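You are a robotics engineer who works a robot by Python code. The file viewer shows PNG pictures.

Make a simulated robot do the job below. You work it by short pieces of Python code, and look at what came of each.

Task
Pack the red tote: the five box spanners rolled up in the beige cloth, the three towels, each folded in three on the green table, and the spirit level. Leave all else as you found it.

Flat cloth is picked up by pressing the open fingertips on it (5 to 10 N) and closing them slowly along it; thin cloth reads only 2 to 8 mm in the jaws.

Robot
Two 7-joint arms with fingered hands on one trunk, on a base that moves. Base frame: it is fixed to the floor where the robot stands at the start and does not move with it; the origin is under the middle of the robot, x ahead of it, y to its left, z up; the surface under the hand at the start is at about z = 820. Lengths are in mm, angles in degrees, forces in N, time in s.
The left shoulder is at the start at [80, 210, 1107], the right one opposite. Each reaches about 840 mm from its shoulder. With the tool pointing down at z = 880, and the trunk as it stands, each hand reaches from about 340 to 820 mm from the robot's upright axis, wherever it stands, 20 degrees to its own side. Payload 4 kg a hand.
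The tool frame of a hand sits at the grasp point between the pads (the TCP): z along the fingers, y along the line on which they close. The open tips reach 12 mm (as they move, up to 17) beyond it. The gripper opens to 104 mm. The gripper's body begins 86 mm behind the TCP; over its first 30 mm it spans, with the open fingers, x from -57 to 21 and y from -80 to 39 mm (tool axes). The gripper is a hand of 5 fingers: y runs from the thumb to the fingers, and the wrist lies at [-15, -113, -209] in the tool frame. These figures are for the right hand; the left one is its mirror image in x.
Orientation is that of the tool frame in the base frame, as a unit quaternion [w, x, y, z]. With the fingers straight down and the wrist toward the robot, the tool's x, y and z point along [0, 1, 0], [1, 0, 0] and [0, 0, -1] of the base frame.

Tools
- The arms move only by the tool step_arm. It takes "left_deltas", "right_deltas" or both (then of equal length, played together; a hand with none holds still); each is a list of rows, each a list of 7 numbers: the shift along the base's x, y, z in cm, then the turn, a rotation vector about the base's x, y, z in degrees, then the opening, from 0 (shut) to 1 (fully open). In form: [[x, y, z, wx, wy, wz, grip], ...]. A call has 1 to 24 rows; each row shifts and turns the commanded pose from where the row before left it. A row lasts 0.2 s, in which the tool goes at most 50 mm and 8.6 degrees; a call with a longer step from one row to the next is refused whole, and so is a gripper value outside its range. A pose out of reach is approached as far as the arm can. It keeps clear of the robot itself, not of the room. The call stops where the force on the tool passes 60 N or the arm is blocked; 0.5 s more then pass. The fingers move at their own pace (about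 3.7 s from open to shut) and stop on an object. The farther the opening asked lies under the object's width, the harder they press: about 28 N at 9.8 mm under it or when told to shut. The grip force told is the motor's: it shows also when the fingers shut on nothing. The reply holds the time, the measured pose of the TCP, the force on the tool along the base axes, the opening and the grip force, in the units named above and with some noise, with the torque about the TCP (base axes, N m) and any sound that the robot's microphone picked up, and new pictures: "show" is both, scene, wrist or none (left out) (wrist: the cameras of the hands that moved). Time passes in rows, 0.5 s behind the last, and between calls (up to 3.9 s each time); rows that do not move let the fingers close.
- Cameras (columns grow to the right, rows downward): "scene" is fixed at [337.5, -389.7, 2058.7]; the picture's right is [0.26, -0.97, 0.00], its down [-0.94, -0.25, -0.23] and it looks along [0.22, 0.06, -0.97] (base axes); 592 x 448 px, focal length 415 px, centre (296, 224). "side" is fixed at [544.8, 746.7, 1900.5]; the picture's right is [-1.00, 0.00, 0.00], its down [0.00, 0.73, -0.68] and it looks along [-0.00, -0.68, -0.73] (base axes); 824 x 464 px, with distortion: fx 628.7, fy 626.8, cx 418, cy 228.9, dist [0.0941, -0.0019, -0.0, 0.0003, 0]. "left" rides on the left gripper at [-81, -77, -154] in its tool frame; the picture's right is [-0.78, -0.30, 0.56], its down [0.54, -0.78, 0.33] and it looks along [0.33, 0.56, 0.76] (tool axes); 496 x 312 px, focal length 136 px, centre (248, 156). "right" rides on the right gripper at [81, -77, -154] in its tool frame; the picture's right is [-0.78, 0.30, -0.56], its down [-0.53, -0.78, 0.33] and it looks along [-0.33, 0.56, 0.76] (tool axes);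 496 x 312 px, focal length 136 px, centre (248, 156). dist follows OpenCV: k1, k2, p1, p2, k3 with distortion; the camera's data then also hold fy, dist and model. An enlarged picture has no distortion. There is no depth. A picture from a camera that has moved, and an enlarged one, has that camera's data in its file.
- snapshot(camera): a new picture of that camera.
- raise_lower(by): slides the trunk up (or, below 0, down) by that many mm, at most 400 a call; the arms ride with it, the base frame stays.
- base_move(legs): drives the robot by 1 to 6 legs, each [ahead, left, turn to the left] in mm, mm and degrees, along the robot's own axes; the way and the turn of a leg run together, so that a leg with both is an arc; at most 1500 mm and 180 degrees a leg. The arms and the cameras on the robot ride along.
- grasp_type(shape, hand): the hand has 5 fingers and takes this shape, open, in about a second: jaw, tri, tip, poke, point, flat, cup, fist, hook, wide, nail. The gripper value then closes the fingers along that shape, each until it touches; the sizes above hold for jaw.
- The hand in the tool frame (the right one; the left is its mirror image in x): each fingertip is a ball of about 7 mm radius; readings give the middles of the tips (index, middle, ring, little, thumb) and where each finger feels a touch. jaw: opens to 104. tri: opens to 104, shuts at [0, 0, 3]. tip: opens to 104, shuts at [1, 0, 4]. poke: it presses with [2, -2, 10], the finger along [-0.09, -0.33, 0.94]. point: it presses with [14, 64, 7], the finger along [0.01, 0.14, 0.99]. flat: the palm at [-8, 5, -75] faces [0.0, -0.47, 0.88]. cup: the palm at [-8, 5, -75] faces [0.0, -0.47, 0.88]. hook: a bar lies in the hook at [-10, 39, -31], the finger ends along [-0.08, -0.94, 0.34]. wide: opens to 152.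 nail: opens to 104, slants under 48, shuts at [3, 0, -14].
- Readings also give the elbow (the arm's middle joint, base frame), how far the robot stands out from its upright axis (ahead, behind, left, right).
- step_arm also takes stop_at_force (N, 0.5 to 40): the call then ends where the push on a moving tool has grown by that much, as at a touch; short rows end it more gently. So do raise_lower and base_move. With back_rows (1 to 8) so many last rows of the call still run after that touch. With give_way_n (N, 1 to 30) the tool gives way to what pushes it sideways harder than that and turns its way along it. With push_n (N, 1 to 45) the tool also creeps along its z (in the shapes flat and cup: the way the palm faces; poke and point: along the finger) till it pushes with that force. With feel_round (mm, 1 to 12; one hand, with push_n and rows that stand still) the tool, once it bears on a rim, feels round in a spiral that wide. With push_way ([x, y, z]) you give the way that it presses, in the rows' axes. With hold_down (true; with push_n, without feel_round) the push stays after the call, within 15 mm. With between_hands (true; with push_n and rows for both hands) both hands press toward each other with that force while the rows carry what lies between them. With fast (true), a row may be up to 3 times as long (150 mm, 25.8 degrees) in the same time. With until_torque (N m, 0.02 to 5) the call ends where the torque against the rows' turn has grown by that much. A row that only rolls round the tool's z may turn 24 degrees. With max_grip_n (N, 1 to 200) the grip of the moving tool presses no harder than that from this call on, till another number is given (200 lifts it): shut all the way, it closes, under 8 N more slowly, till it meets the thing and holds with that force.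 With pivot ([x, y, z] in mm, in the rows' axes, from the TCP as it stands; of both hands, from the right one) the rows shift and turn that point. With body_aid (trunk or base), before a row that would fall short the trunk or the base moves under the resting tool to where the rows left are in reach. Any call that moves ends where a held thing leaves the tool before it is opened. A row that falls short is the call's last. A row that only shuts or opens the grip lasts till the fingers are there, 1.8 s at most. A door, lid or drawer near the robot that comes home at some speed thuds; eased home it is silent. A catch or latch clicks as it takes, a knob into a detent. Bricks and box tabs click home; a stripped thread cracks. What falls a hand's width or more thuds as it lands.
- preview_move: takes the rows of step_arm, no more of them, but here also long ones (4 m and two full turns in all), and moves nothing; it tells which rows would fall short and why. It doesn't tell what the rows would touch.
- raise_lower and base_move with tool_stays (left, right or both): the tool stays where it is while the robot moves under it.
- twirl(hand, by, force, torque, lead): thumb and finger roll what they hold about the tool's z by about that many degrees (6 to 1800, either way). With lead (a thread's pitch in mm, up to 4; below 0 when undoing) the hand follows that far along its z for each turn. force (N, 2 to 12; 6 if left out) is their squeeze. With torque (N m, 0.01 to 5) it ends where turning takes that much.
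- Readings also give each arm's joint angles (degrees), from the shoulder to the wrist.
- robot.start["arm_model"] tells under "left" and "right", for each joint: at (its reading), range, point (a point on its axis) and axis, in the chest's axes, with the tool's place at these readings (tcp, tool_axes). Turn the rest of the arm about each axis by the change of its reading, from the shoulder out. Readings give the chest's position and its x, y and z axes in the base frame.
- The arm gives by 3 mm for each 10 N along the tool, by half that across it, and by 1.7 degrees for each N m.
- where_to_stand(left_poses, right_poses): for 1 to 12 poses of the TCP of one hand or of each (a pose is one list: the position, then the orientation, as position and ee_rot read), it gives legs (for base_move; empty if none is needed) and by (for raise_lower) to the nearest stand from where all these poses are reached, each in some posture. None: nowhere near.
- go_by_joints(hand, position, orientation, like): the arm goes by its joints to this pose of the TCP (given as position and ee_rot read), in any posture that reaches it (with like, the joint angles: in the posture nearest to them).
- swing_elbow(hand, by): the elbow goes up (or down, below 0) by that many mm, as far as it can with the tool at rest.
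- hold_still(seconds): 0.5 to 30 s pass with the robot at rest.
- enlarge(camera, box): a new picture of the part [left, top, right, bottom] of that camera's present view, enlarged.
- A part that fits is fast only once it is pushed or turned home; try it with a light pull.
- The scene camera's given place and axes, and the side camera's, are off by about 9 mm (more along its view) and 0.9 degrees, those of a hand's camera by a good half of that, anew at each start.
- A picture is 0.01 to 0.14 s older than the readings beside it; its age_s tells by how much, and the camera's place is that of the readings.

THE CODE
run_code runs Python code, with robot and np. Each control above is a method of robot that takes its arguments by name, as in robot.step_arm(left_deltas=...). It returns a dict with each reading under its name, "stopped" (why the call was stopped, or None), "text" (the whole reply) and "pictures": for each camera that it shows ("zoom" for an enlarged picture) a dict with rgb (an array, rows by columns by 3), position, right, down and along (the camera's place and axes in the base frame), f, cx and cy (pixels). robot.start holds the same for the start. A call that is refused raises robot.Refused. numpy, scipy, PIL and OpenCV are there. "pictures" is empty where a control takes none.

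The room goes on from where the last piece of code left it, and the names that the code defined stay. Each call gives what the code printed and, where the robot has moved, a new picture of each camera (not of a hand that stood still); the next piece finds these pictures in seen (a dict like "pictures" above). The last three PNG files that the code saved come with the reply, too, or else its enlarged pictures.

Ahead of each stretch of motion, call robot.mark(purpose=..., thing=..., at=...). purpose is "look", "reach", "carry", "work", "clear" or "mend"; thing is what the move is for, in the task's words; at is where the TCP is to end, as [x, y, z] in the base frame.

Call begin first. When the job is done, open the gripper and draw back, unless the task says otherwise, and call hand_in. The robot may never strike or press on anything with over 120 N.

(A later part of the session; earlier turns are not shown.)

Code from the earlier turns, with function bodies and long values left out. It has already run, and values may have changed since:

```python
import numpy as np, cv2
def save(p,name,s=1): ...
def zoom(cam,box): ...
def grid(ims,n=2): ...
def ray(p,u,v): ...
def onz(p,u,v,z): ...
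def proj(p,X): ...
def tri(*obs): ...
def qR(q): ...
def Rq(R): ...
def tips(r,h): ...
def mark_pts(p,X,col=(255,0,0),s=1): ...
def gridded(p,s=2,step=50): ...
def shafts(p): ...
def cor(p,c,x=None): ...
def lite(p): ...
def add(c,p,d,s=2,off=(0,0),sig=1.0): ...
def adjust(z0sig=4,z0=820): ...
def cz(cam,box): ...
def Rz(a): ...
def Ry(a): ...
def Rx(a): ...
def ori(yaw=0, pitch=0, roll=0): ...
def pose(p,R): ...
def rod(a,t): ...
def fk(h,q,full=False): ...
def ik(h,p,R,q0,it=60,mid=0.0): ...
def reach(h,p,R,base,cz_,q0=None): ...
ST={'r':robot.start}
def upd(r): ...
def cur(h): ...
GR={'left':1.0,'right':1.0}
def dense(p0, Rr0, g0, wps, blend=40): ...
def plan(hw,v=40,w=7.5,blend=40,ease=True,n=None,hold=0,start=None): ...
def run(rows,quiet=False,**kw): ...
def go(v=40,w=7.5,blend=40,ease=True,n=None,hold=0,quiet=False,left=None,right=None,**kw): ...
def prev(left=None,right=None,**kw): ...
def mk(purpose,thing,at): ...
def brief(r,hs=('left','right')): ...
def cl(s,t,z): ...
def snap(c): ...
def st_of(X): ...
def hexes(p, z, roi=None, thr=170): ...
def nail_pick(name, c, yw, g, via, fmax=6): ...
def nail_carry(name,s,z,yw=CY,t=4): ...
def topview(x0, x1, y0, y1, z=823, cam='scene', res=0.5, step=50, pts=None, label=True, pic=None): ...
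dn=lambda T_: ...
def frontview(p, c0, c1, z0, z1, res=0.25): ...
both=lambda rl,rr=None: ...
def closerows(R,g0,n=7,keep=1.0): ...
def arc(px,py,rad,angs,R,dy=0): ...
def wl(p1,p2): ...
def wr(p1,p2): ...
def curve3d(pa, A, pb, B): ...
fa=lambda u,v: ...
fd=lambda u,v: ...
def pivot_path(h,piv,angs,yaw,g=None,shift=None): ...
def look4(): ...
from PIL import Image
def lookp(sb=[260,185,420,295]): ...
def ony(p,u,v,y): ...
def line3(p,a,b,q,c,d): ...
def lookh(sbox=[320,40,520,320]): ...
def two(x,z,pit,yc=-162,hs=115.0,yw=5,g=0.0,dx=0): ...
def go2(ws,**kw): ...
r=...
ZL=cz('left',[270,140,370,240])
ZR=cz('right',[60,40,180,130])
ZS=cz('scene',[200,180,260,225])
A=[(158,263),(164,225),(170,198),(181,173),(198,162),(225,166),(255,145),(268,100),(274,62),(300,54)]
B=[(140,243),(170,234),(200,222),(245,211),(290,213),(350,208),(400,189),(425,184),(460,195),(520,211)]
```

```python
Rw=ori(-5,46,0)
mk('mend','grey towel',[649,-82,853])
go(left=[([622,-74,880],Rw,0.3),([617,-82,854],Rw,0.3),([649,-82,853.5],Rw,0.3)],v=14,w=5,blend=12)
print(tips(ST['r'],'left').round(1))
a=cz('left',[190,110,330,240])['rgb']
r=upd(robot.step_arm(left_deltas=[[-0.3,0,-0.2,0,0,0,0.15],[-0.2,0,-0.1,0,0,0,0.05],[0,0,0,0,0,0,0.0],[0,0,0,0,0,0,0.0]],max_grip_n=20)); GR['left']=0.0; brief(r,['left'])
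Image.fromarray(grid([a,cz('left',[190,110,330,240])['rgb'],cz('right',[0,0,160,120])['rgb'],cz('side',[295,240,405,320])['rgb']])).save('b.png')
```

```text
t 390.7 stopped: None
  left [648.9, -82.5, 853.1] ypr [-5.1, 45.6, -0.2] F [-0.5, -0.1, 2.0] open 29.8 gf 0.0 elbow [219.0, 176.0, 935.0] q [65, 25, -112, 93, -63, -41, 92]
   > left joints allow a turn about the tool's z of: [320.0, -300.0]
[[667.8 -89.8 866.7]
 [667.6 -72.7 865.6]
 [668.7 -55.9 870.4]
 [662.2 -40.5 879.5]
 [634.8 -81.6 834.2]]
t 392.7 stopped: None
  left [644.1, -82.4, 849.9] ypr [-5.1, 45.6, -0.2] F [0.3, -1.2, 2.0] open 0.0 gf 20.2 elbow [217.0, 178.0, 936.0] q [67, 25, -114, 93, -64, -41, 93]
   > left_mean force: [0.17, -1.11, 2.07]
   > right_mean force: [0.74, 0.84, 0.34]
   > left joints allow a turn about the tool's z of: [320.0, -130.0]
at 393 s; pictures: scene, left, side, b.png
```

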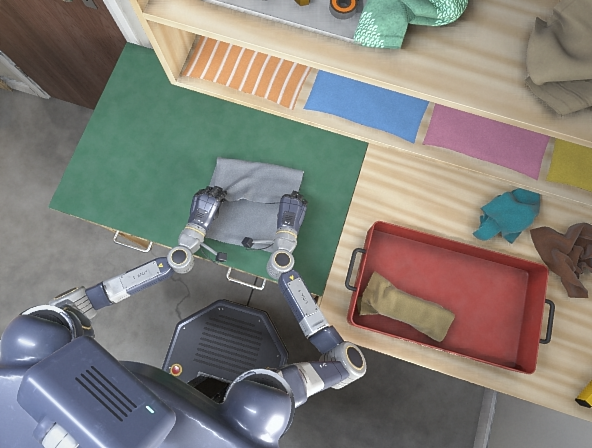

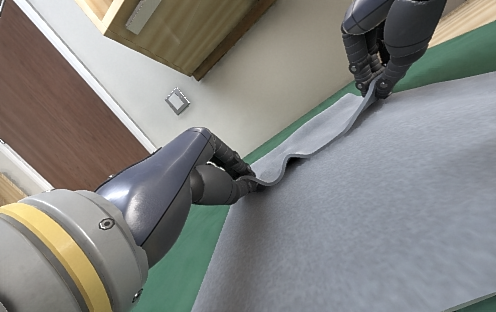

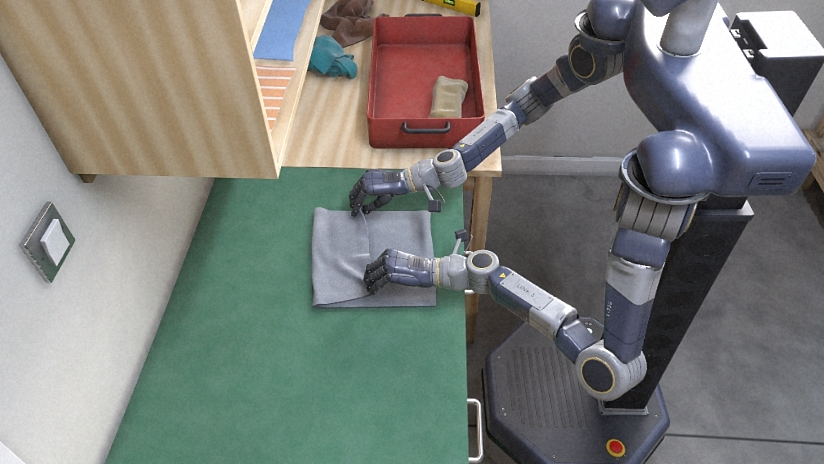

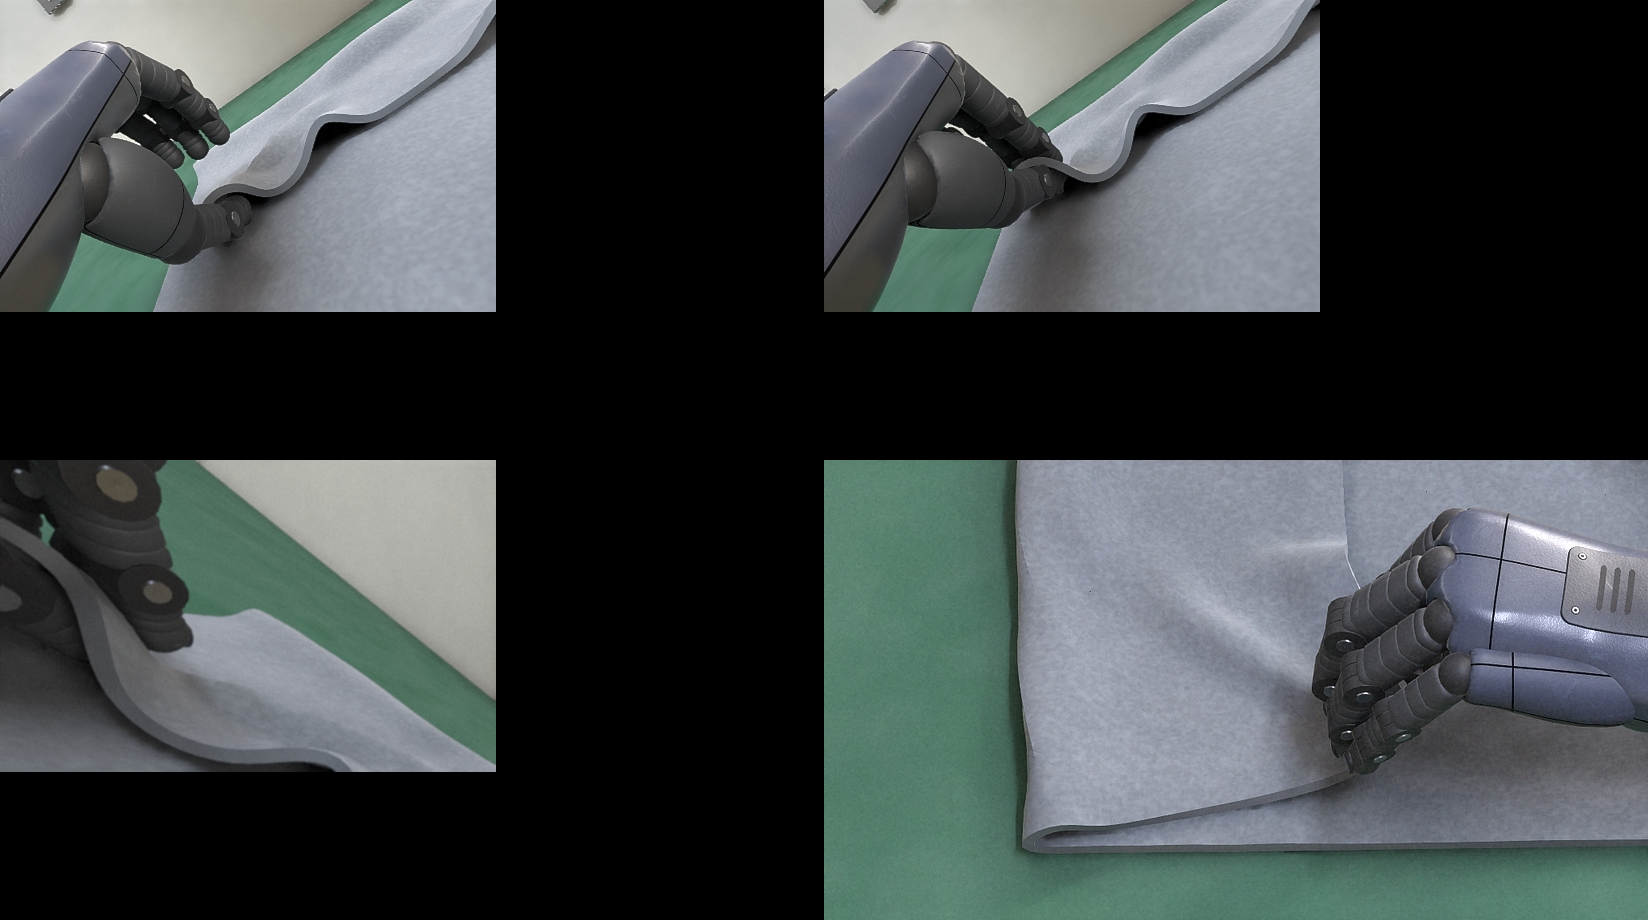

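```python
def two2(xl,xr,z,pit,yl,yr,g=0.0,yw=5):
    return (np.array([xl,yl,z],float),ori(-yw,pit,0),g),(np.array([xr,yr,z],float),ori(yw,pit,0),g)
ws=[two2(720,735,905,36,-60,-282),two2(822,826,918,25,-55,-282)]
mk('mend','grey towel',[686,-282,846])
go2(ws,v=22,blend=40,quiet=True)
ws=[two2(745,742,905,34,-55,-282),two2(690,686,847,38,-55,-282)]
go2(ws,v=18,blend=35,hold=1)
Image.fromarray(topview(480,860,-360,20,z=830,res=0.4)).save('a.png')
Image.fromarray(grid([snap('left')['rgb'],snap('right')['rgb'],cz('side',[295,190,445,320])['rgb']])).save('b.png')
```

```text
t 398.9 stopped: None
  left [689.8, -55.2, 847.5] ypr [-4.6, 37.7, -0.2] F [1.5, -3.4, 2.2] open 0.0 gf 20.2 elbow [250.0, 181.0, 944.0] q [55, 29, -96, 90, -40, -37, 75]
  right [686.5, -282.1, 846.4] ypr [5.0, 37.5, -0.5] F [0.6, 0.5, 1.3] open 0.0 gf 20.0 elbow [264.0, -533.0, 965.0] q [56, 36, -103, 91, -39, -40, 82]
   > left joints allow a turn about the tool's z of: [320.0, -270.0]
   > right joints allow a turn about the tool's z of: [280.0, -320.0]
at 399 s; pictures: scene, left, side, a.png, b.png
```

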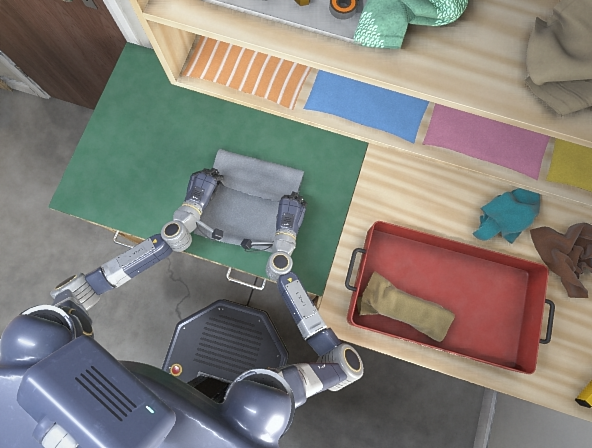

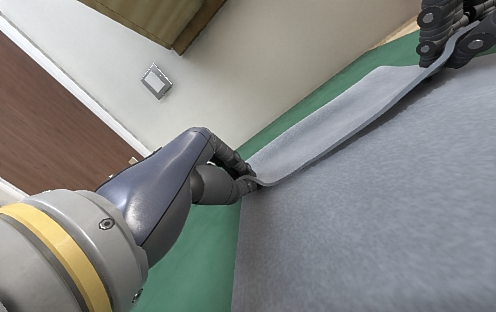

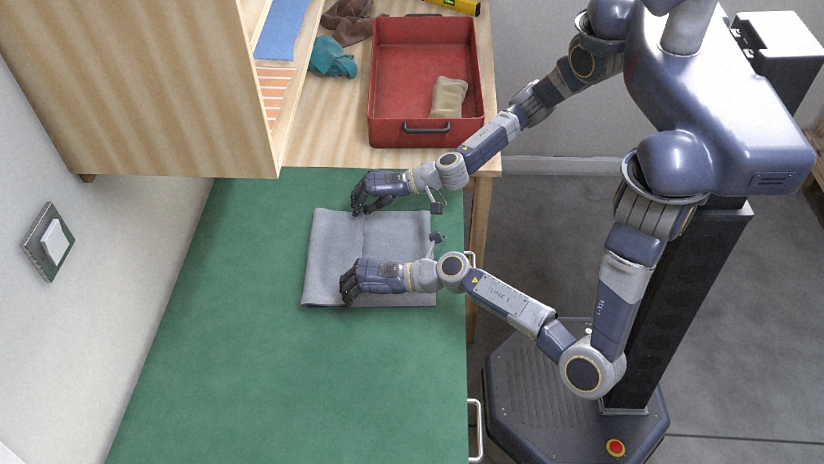

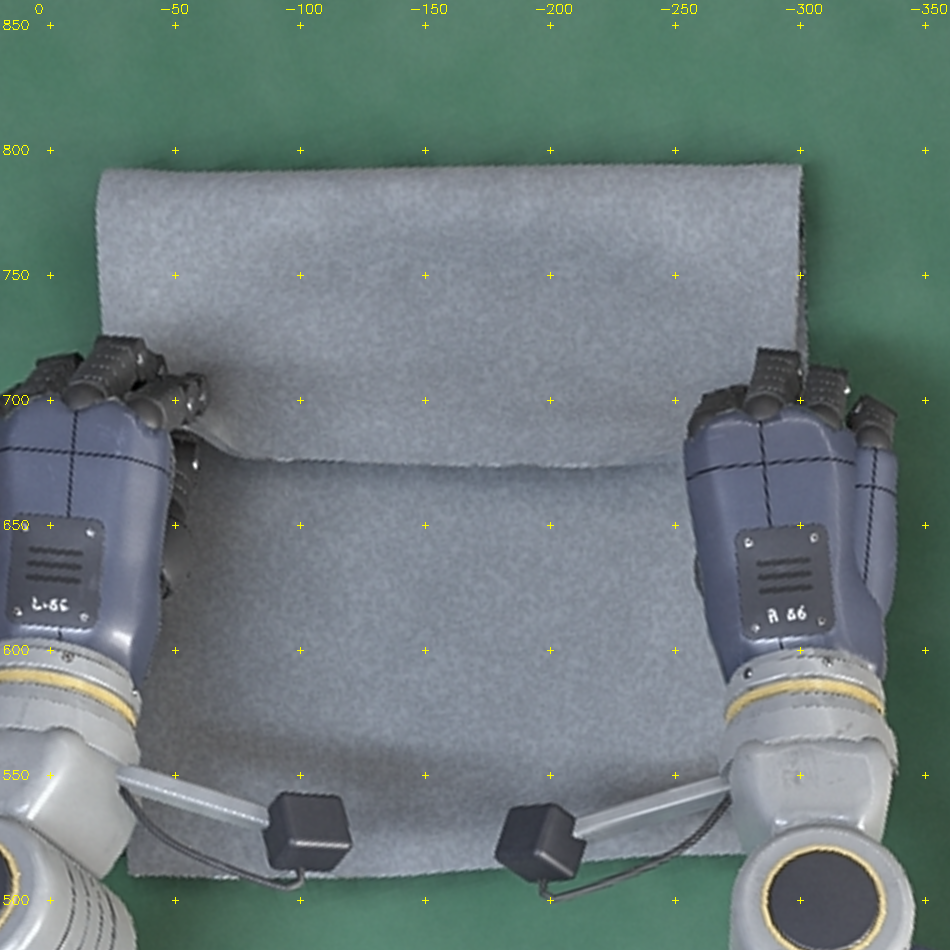

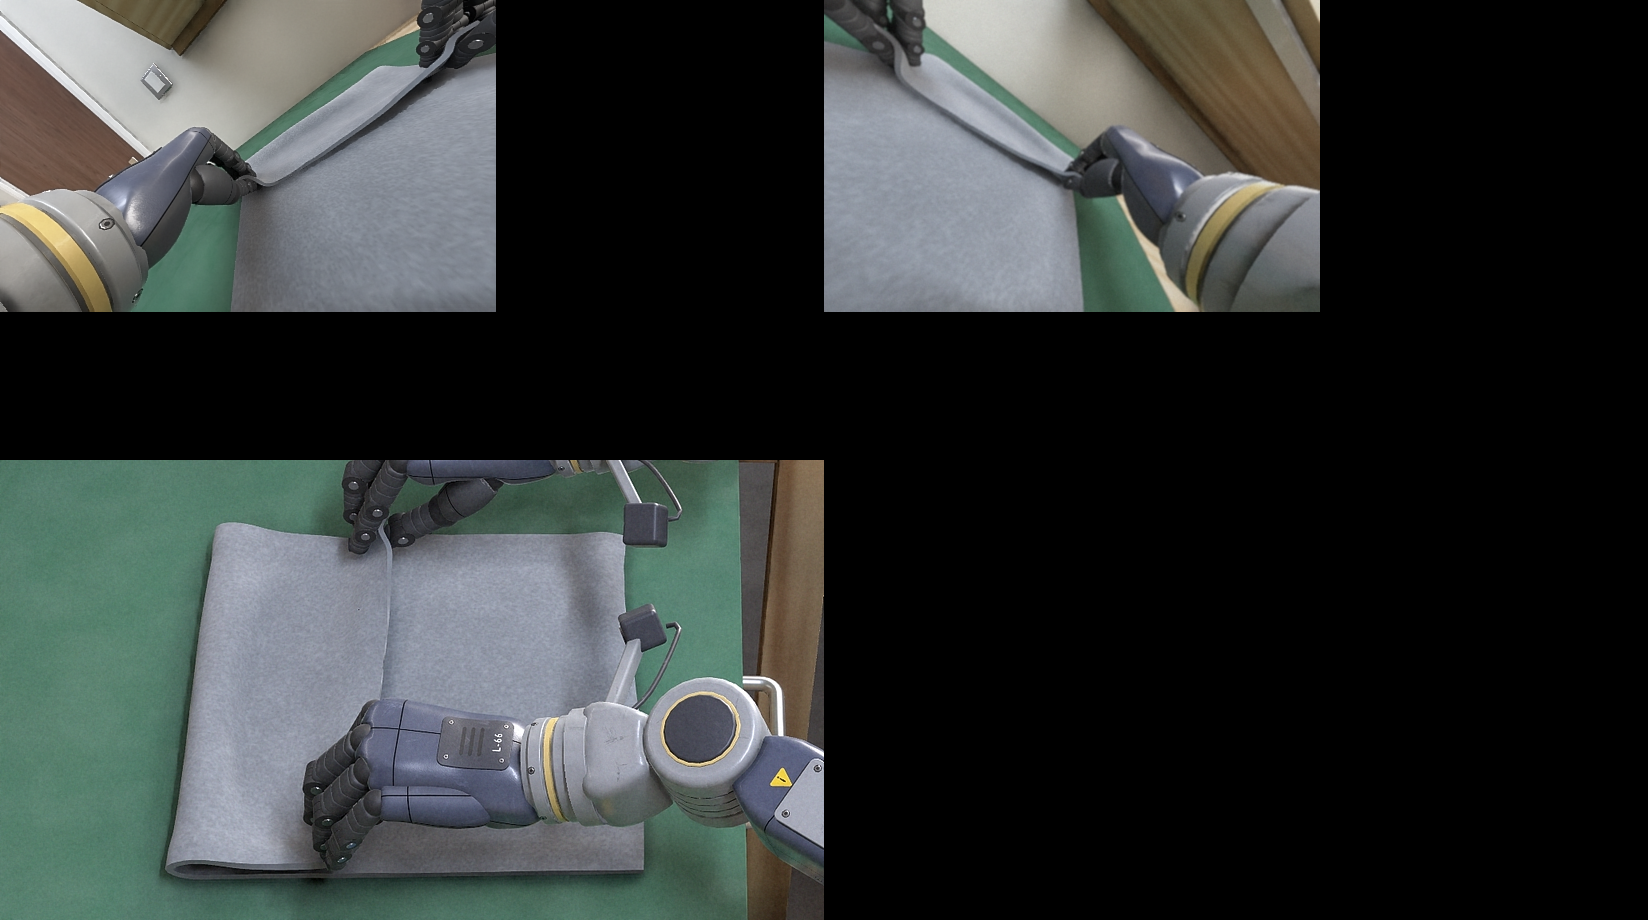

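```python
mk('clear','grey towel',[650,-282,860])
go2([two2(681,679,845,38,-57,-283)],v=8,quiet=True)
rows=[[0,0,0.15,0,0,0,0.12],[-0.2,0,0.25,0,0,0,0.22],[-0.6,0,0.2,0,0,0,0.3],[-1.0,0,0.2,0,0,0,0.36]]
r=upd(robot.step_arm(left_deltas=rows,right_deltas=rows)); GR['left']=GR['right']=0.36
mk('reach','grey towel',[540,-280,838])
ws=[two2(630,630,866,32,-57,-282,0.45),two2(545,552,868,14,-57,-280,0.5),two2(532,540,843,9,-57,-279,0.5)]
go2(ws,v=24,w=6,blend=25,hold=1)
r=ST['r']; print(tips(r,'left').round(1)); print(tips(r,'right').round(1))
Image.fromarray(topview(480,860,-360,20,z=830,res=0.4)).save('a.png')
lookp([295,190,465,320])
```

```text
t 403.5 stopped: None
  left [531.8, -56.5, 842.9] ypr [-4.8, 8.7, -0.0] F [0.7, -1.8, 1.4] open 51.5 gf 0.1 elbow [233.0, 218.0, 963.0] q [67, 35, -112, 117, -3, -72, 54]
  right [540.0, -279.2, 842.2] ypr [4.8, 8.8, -0.3] F [0.9, -0.3, 0.5] open 50.6 gf 0.1 elbow [262.0, -572.0, 995.0] q [63, 44, -112, 116, 1, -70, 62]
   > left joints allow a turn about the tool's z of: [60.0, -60.0]
   > right joints allow a turn about the tool's z of: [70.0, -70.0]
[[564.3 -65.4 843.5]
 [565.4 -48.3 843.7]
 [566.7 -31.4 847.1]
 [568.1 -15.7 859.8]
 [499.3 -53.6 833.9]]
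[[ 572.7 -269.9  843.1]
 [ 574.6 -286.9  843.8]
 [ 575.1 -303.8  846.8]
 [ 576.1 -319.7  859.4]
 [ 508.4 -281.6  834.3]]
at 404 s; pictures: scene, right, left, side, a.png, c.png
```

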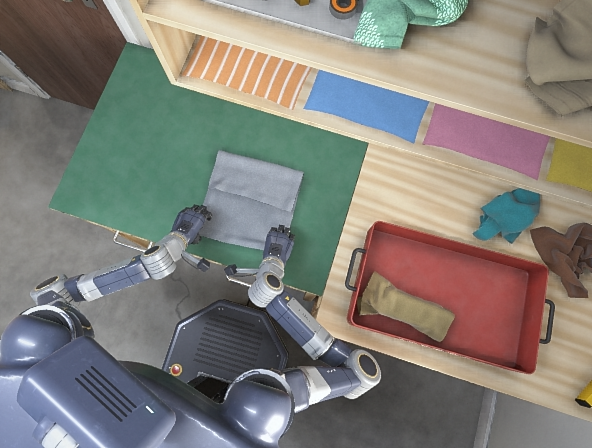

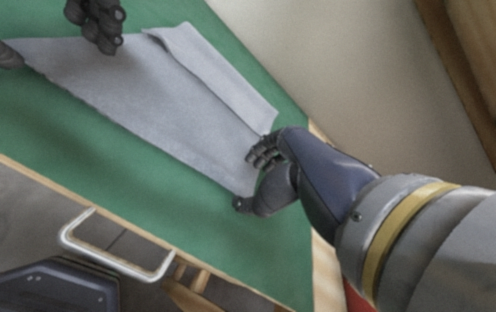

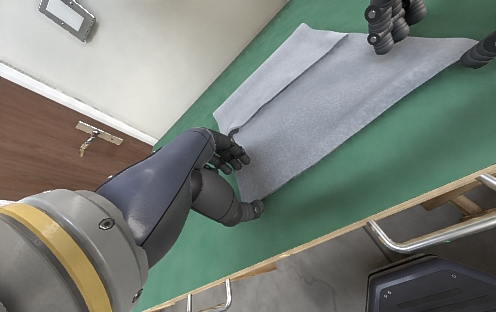

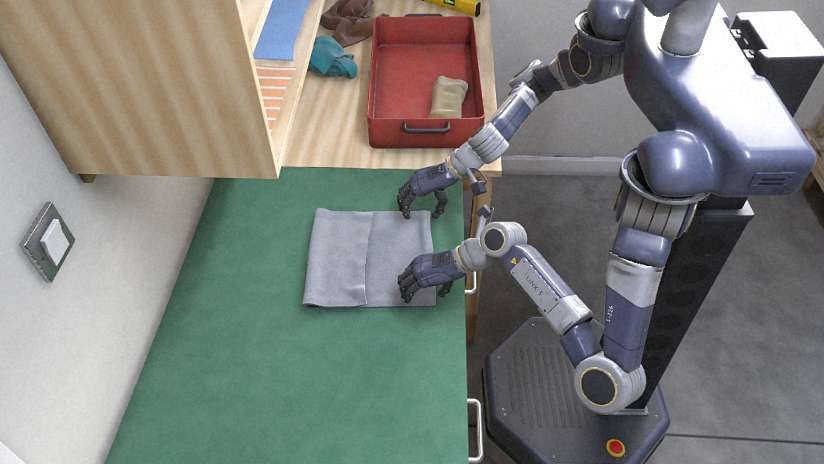

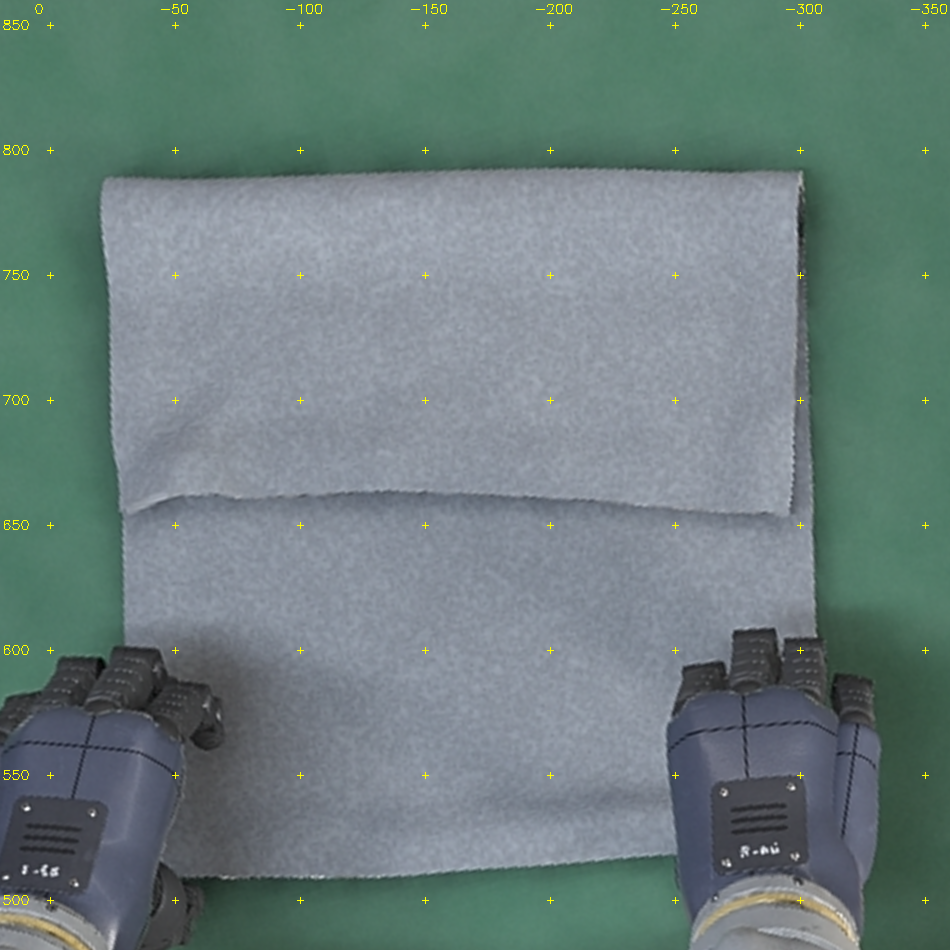

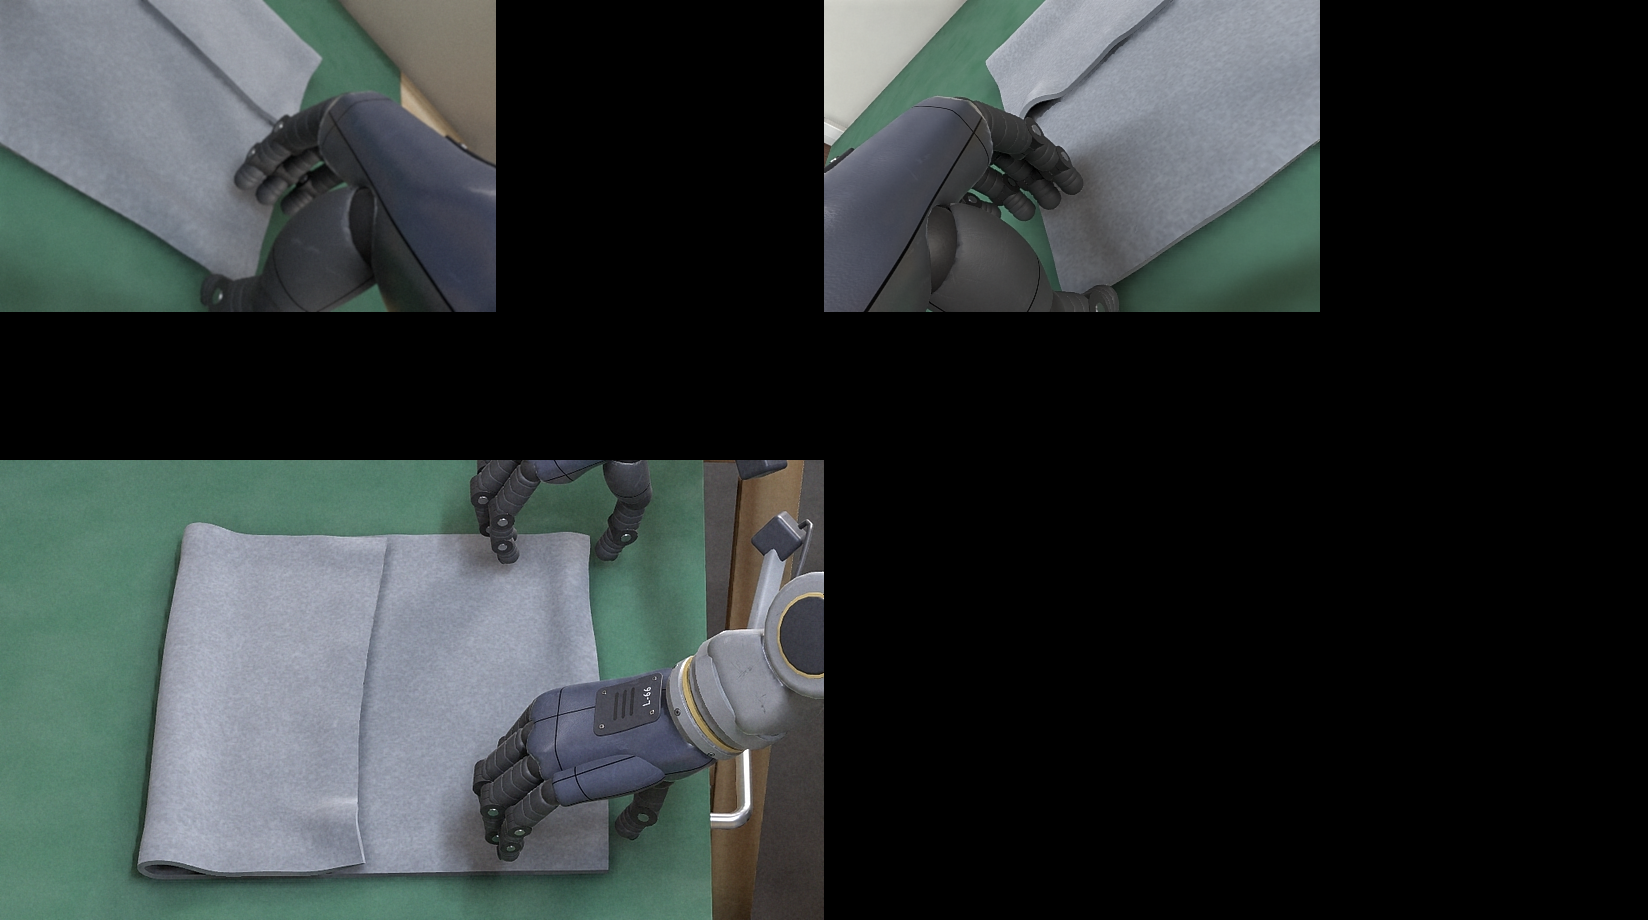

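```python
def rowsdown(g,slide,n=6,dz=(-0.3,-0.25)):
    return [[0,0,d,0,0,0,g] for d in dz]+[[0,0,0,0,0,0,g]]+[[slide/10/n,0,0,0,0,0,g]]*n
rows=rowsdown(0.5,24)
r=upd(robot.step_arm(left_deltas=rows,right_deltas=rows,push_n=3,push_way=[0,0,-1],max_grip_n=20)); brief(r)
print(tips(r,'left').round(1)); print(tips(r,'right').round(1))
lookp([370,190,465,320])
```

```text
t 405.8 stopped: None
  left [555.2, -57.3, 837.4] ypr [-4.8, 8.5, -0.0] F [-1.5, -0.8, 4.7] open 51.7 gf 0.1 elbow [245.0, 211.0, 959.9] q [62, 35, -105, 112, -1, -70, 52]
  right [564.3, -279.2, 837.6] ypr [4.9, 8.8, -0.1] F [0.7, 0.5, -0.2] open 49.2 gf 0.0 elbow [274.0, -566.0, 994.0] q [59, 44, -108, 111, 3, -68, 60]
   > left_touch: [-, -, -, -, [-4.4, -37.9, 11.9]]
   > left joints allow a turn about the tool's z of: [60.0, -70.0]
   > right joints allow a turn about the tool's z of: [70.0, -60.0]
[[587.7 -66.2 837.9]
 [588.8 -49.1 838.2]
 [590.1 -32.2 841.5]
 [591.5 -16.5 854.2]
 [522.7 -54.4 828.5]]
[[ 597.  -269.9  838.5]
 [ 598.9 -286.9  839.2]
 [ 599.4 -303.8  842.2]
 [ 600.4 -319.6  854.7]
 [ 535.3 -281.4  829.4]]
at 406 s; pictures: scene, right, left, side, c.png
```

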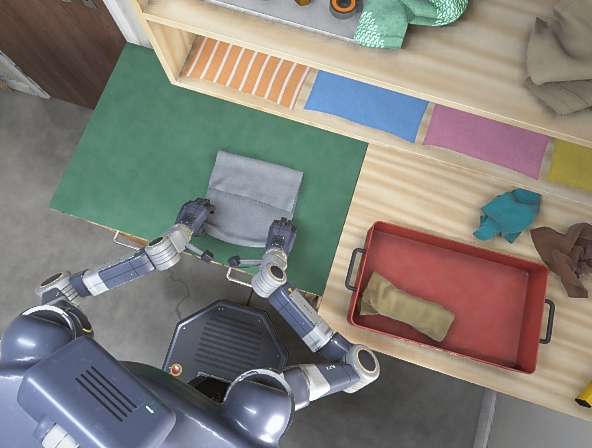

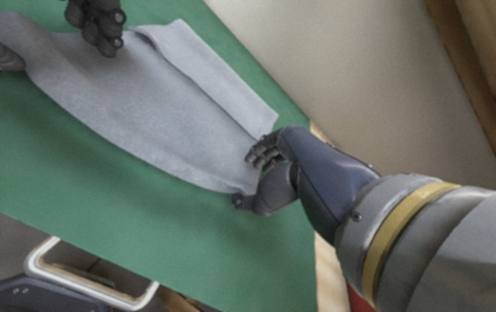

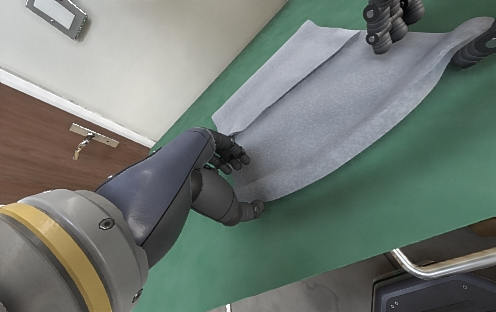

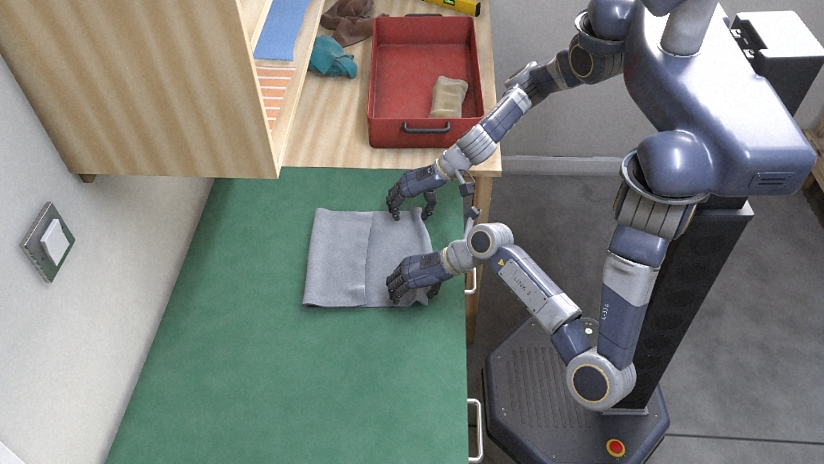

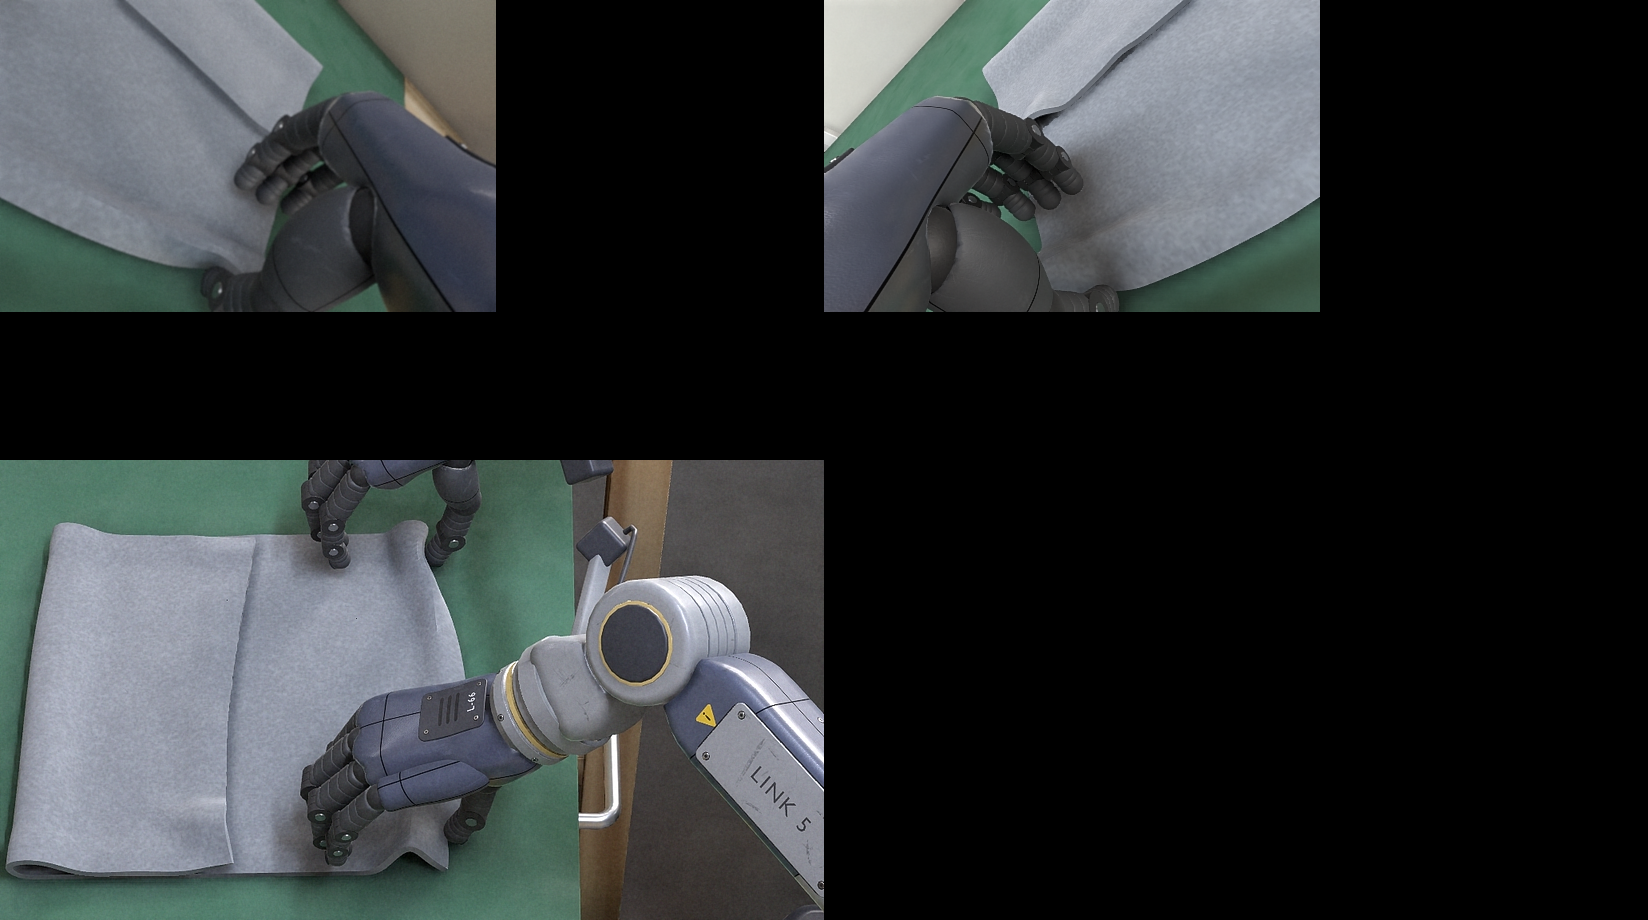

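```python
gs=np.linspace(0.5,0,9)[1:]
rows=[[0,0,-0.04,0,0,0,float(g)] for g in gs]+[[0,0,0,0,0,0,0.0]]*2
r=upd(robot.step_arm(left_deltas=rows,right_deltas=rows,max_grip_n=20)); GR['left']=GR['right']=0.0; brief(r)
mk('work','grey towel',[780,-280,850])
go2([two2(564,572,875,9,-57,-279)],v=12)
lookp([370,190,465,320])
```

```text
t 409.3 stopped: None
  left [555.5, -57.2, 833.9] ypr [-4.8, 8.7, -0.0] F [1.3, -1.8, 2.8] open 9.4 gf 20.5 elbow [244.0, 211.0, 960.0] q [62, 34, -106, 112, -2, -69, 52]
  right [564.7, -279.6, 834.5] ypr [4.8, 8.9, -0.0] F [0.2, 0.4, 0.5] open 13.0 gf 20.2 elbow [272.0, -566.0, 993.0] q [60, 44, -108, 111, 3, -67, 60]
   > left_mean force: [1.16, -0.97, 2.85]
   > right_mean force: [0.17, 0.36, -0.13]
   > left joints allow a turn about the tool's z of: [60.0, -70.0]
   > right joints allow a turn about the tool's z of: [70.0, -60.0]
t 410.7 stopped: None
  left [563.9, -57.0, 874.6] ypr [-4.8, 9.1, 0.1] F [-1.8, -1.8, 0.2] open 8.2 gf 20.2 elbow [264.0, 208.0, 964.0] q [56, 36, -97, 115, 3, -76, 49]
  right [571.3, -278.8, 875.3] ypr [4.9, 8.9, -0.1] F [-0.8, -0.3, -1.0] open 12.4 gf 19.4 elbow [290.0, -566.0, 1001.0] q [55, 47, -100, 115, 9, -73, 57]
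   > left joints allow a turn about the tool's z of: [230.0, -60.0]
   > right joints allow a turn about the tool's z of: [60.0, -50.0]
at 411 s; pictures: scene, right, left, side, c.png
```

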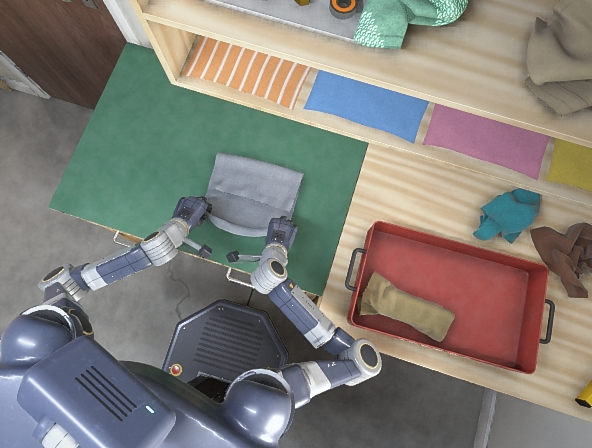

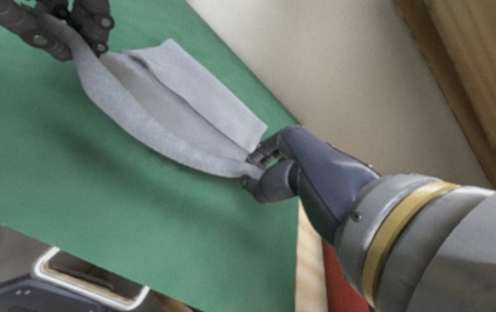

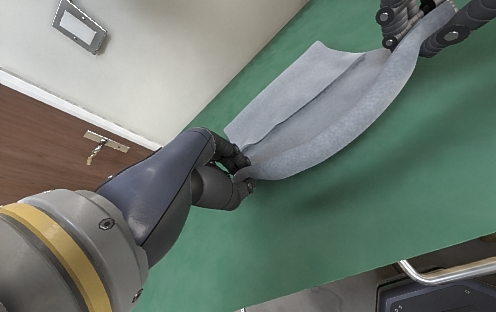

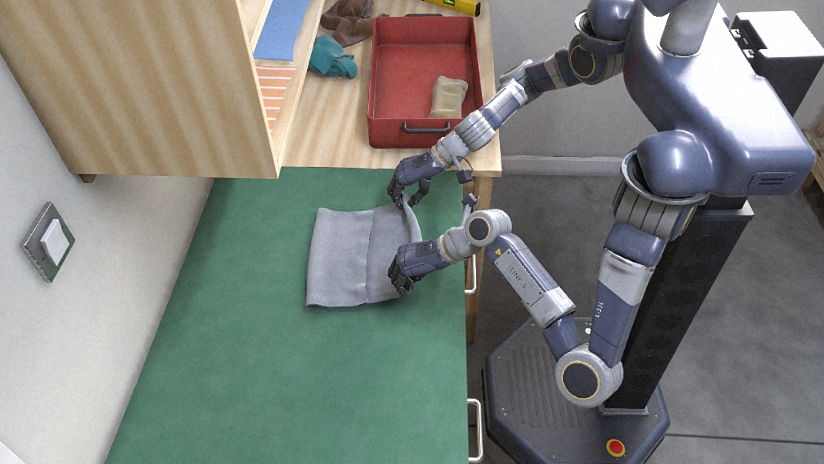

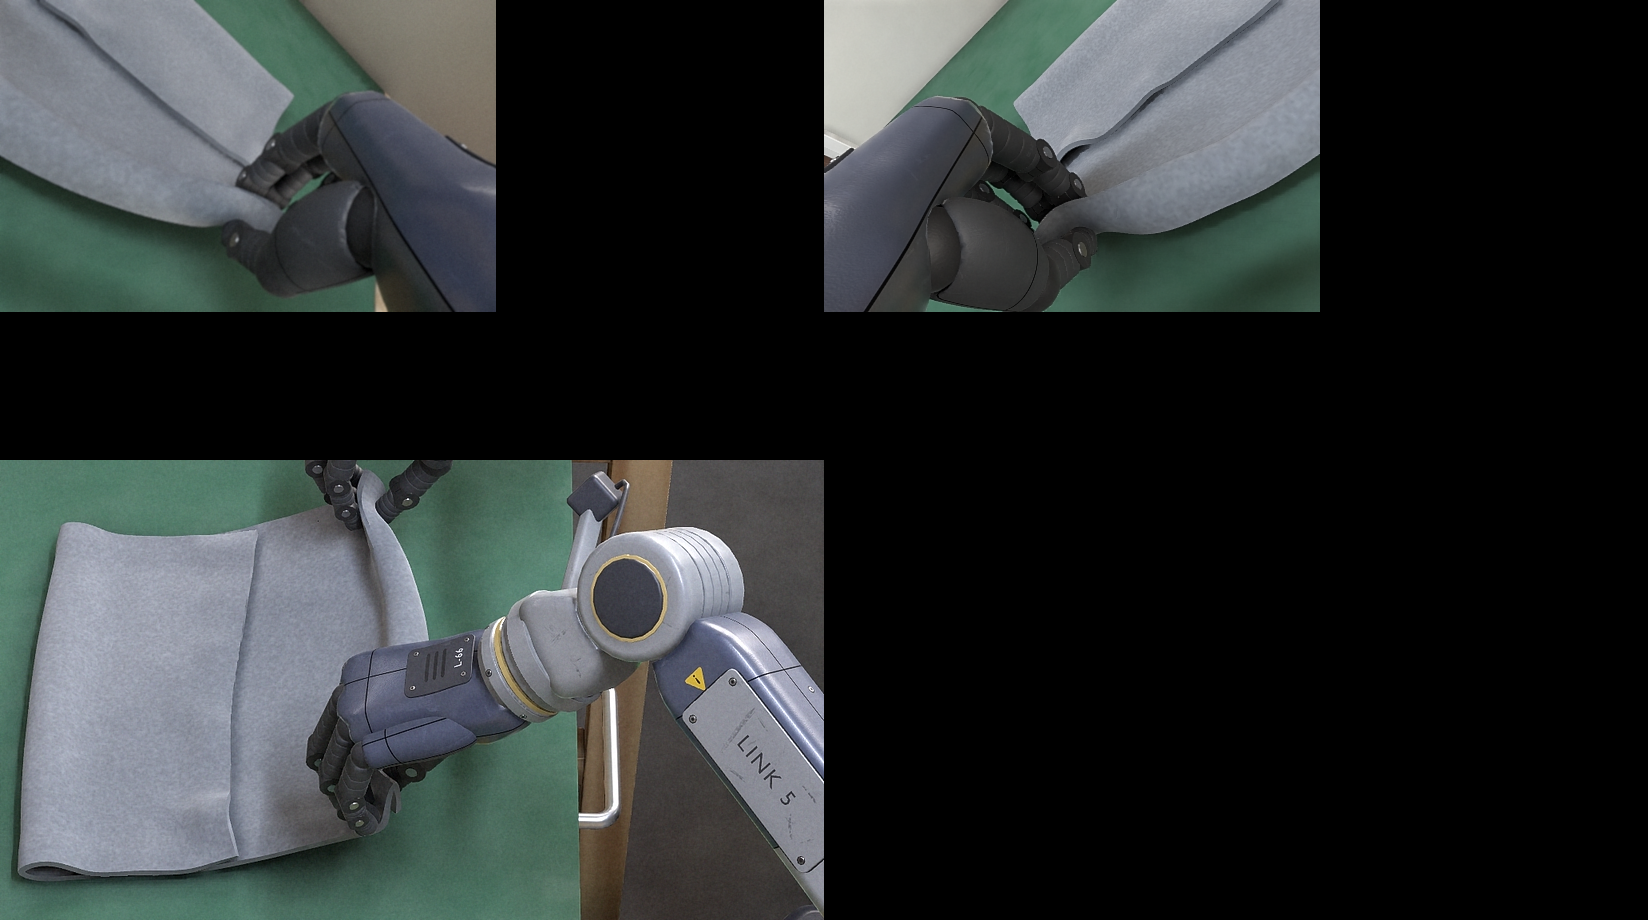

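```python
ws=[two2(612,617,912,3,-56,-279),two2(690,692,905,-10,-55,-279),two2(747,747,860,-20,-54,-278)]
go2(ws,pv=True)
go2(ws,v=20,w=5,blend=35,hold=1)
Image.fromarray(topview(520,860,-360,20,z=835,res=0.4)).save('a.png')
lookp([285,190,405,320])
```

```text
7 rows: every row is in reach
left fingertips at the last pose, as now bent (base frame): [[757.0, -62.0, 852.0], [758.0, -44.0, 853.0], [757.0, -27.0, 857.0], [763.0, -12.0, 868.0], [744.0, -56.0, 861.0]]
right fingertips at the last pose, as now bent (base frame): [[758.0, -271.0, 851.0], [760.0, -288.0, 853.0], [759.0, -304.0, 856.0], [766.0, -318.0, 867.0], [744.0, -276.0, 861.0]]
t 413.7 stopped: None
  left [747.3, -53.7, 860.2] ypr [-5.2, -20.1, -0.1] F [0.6, -0.1, 0.1] open 4.7 gf 20.5 elbow [448.0, 110.0, 1082.0] q [10, 68, -61, 41, 48, -75, 22]
  right [747.1, -277.7, 859.8] ypr [5.2, -20.0, 0.3] F [-0.7, -0.1, -2.1] open 11.2 gf 20.0 elbow [450.0, -448.0, 1095.0] q [12, 70, -69, 42, 55, -73, 23]
   > left joints allow a turn about the tool's z of: [40.0, -50.0]
   > right joints allow a turn about the tool's z of: [50.0, -40.0]
at 414 s; pictures: scene, right, left, side, a.png, c.png
```

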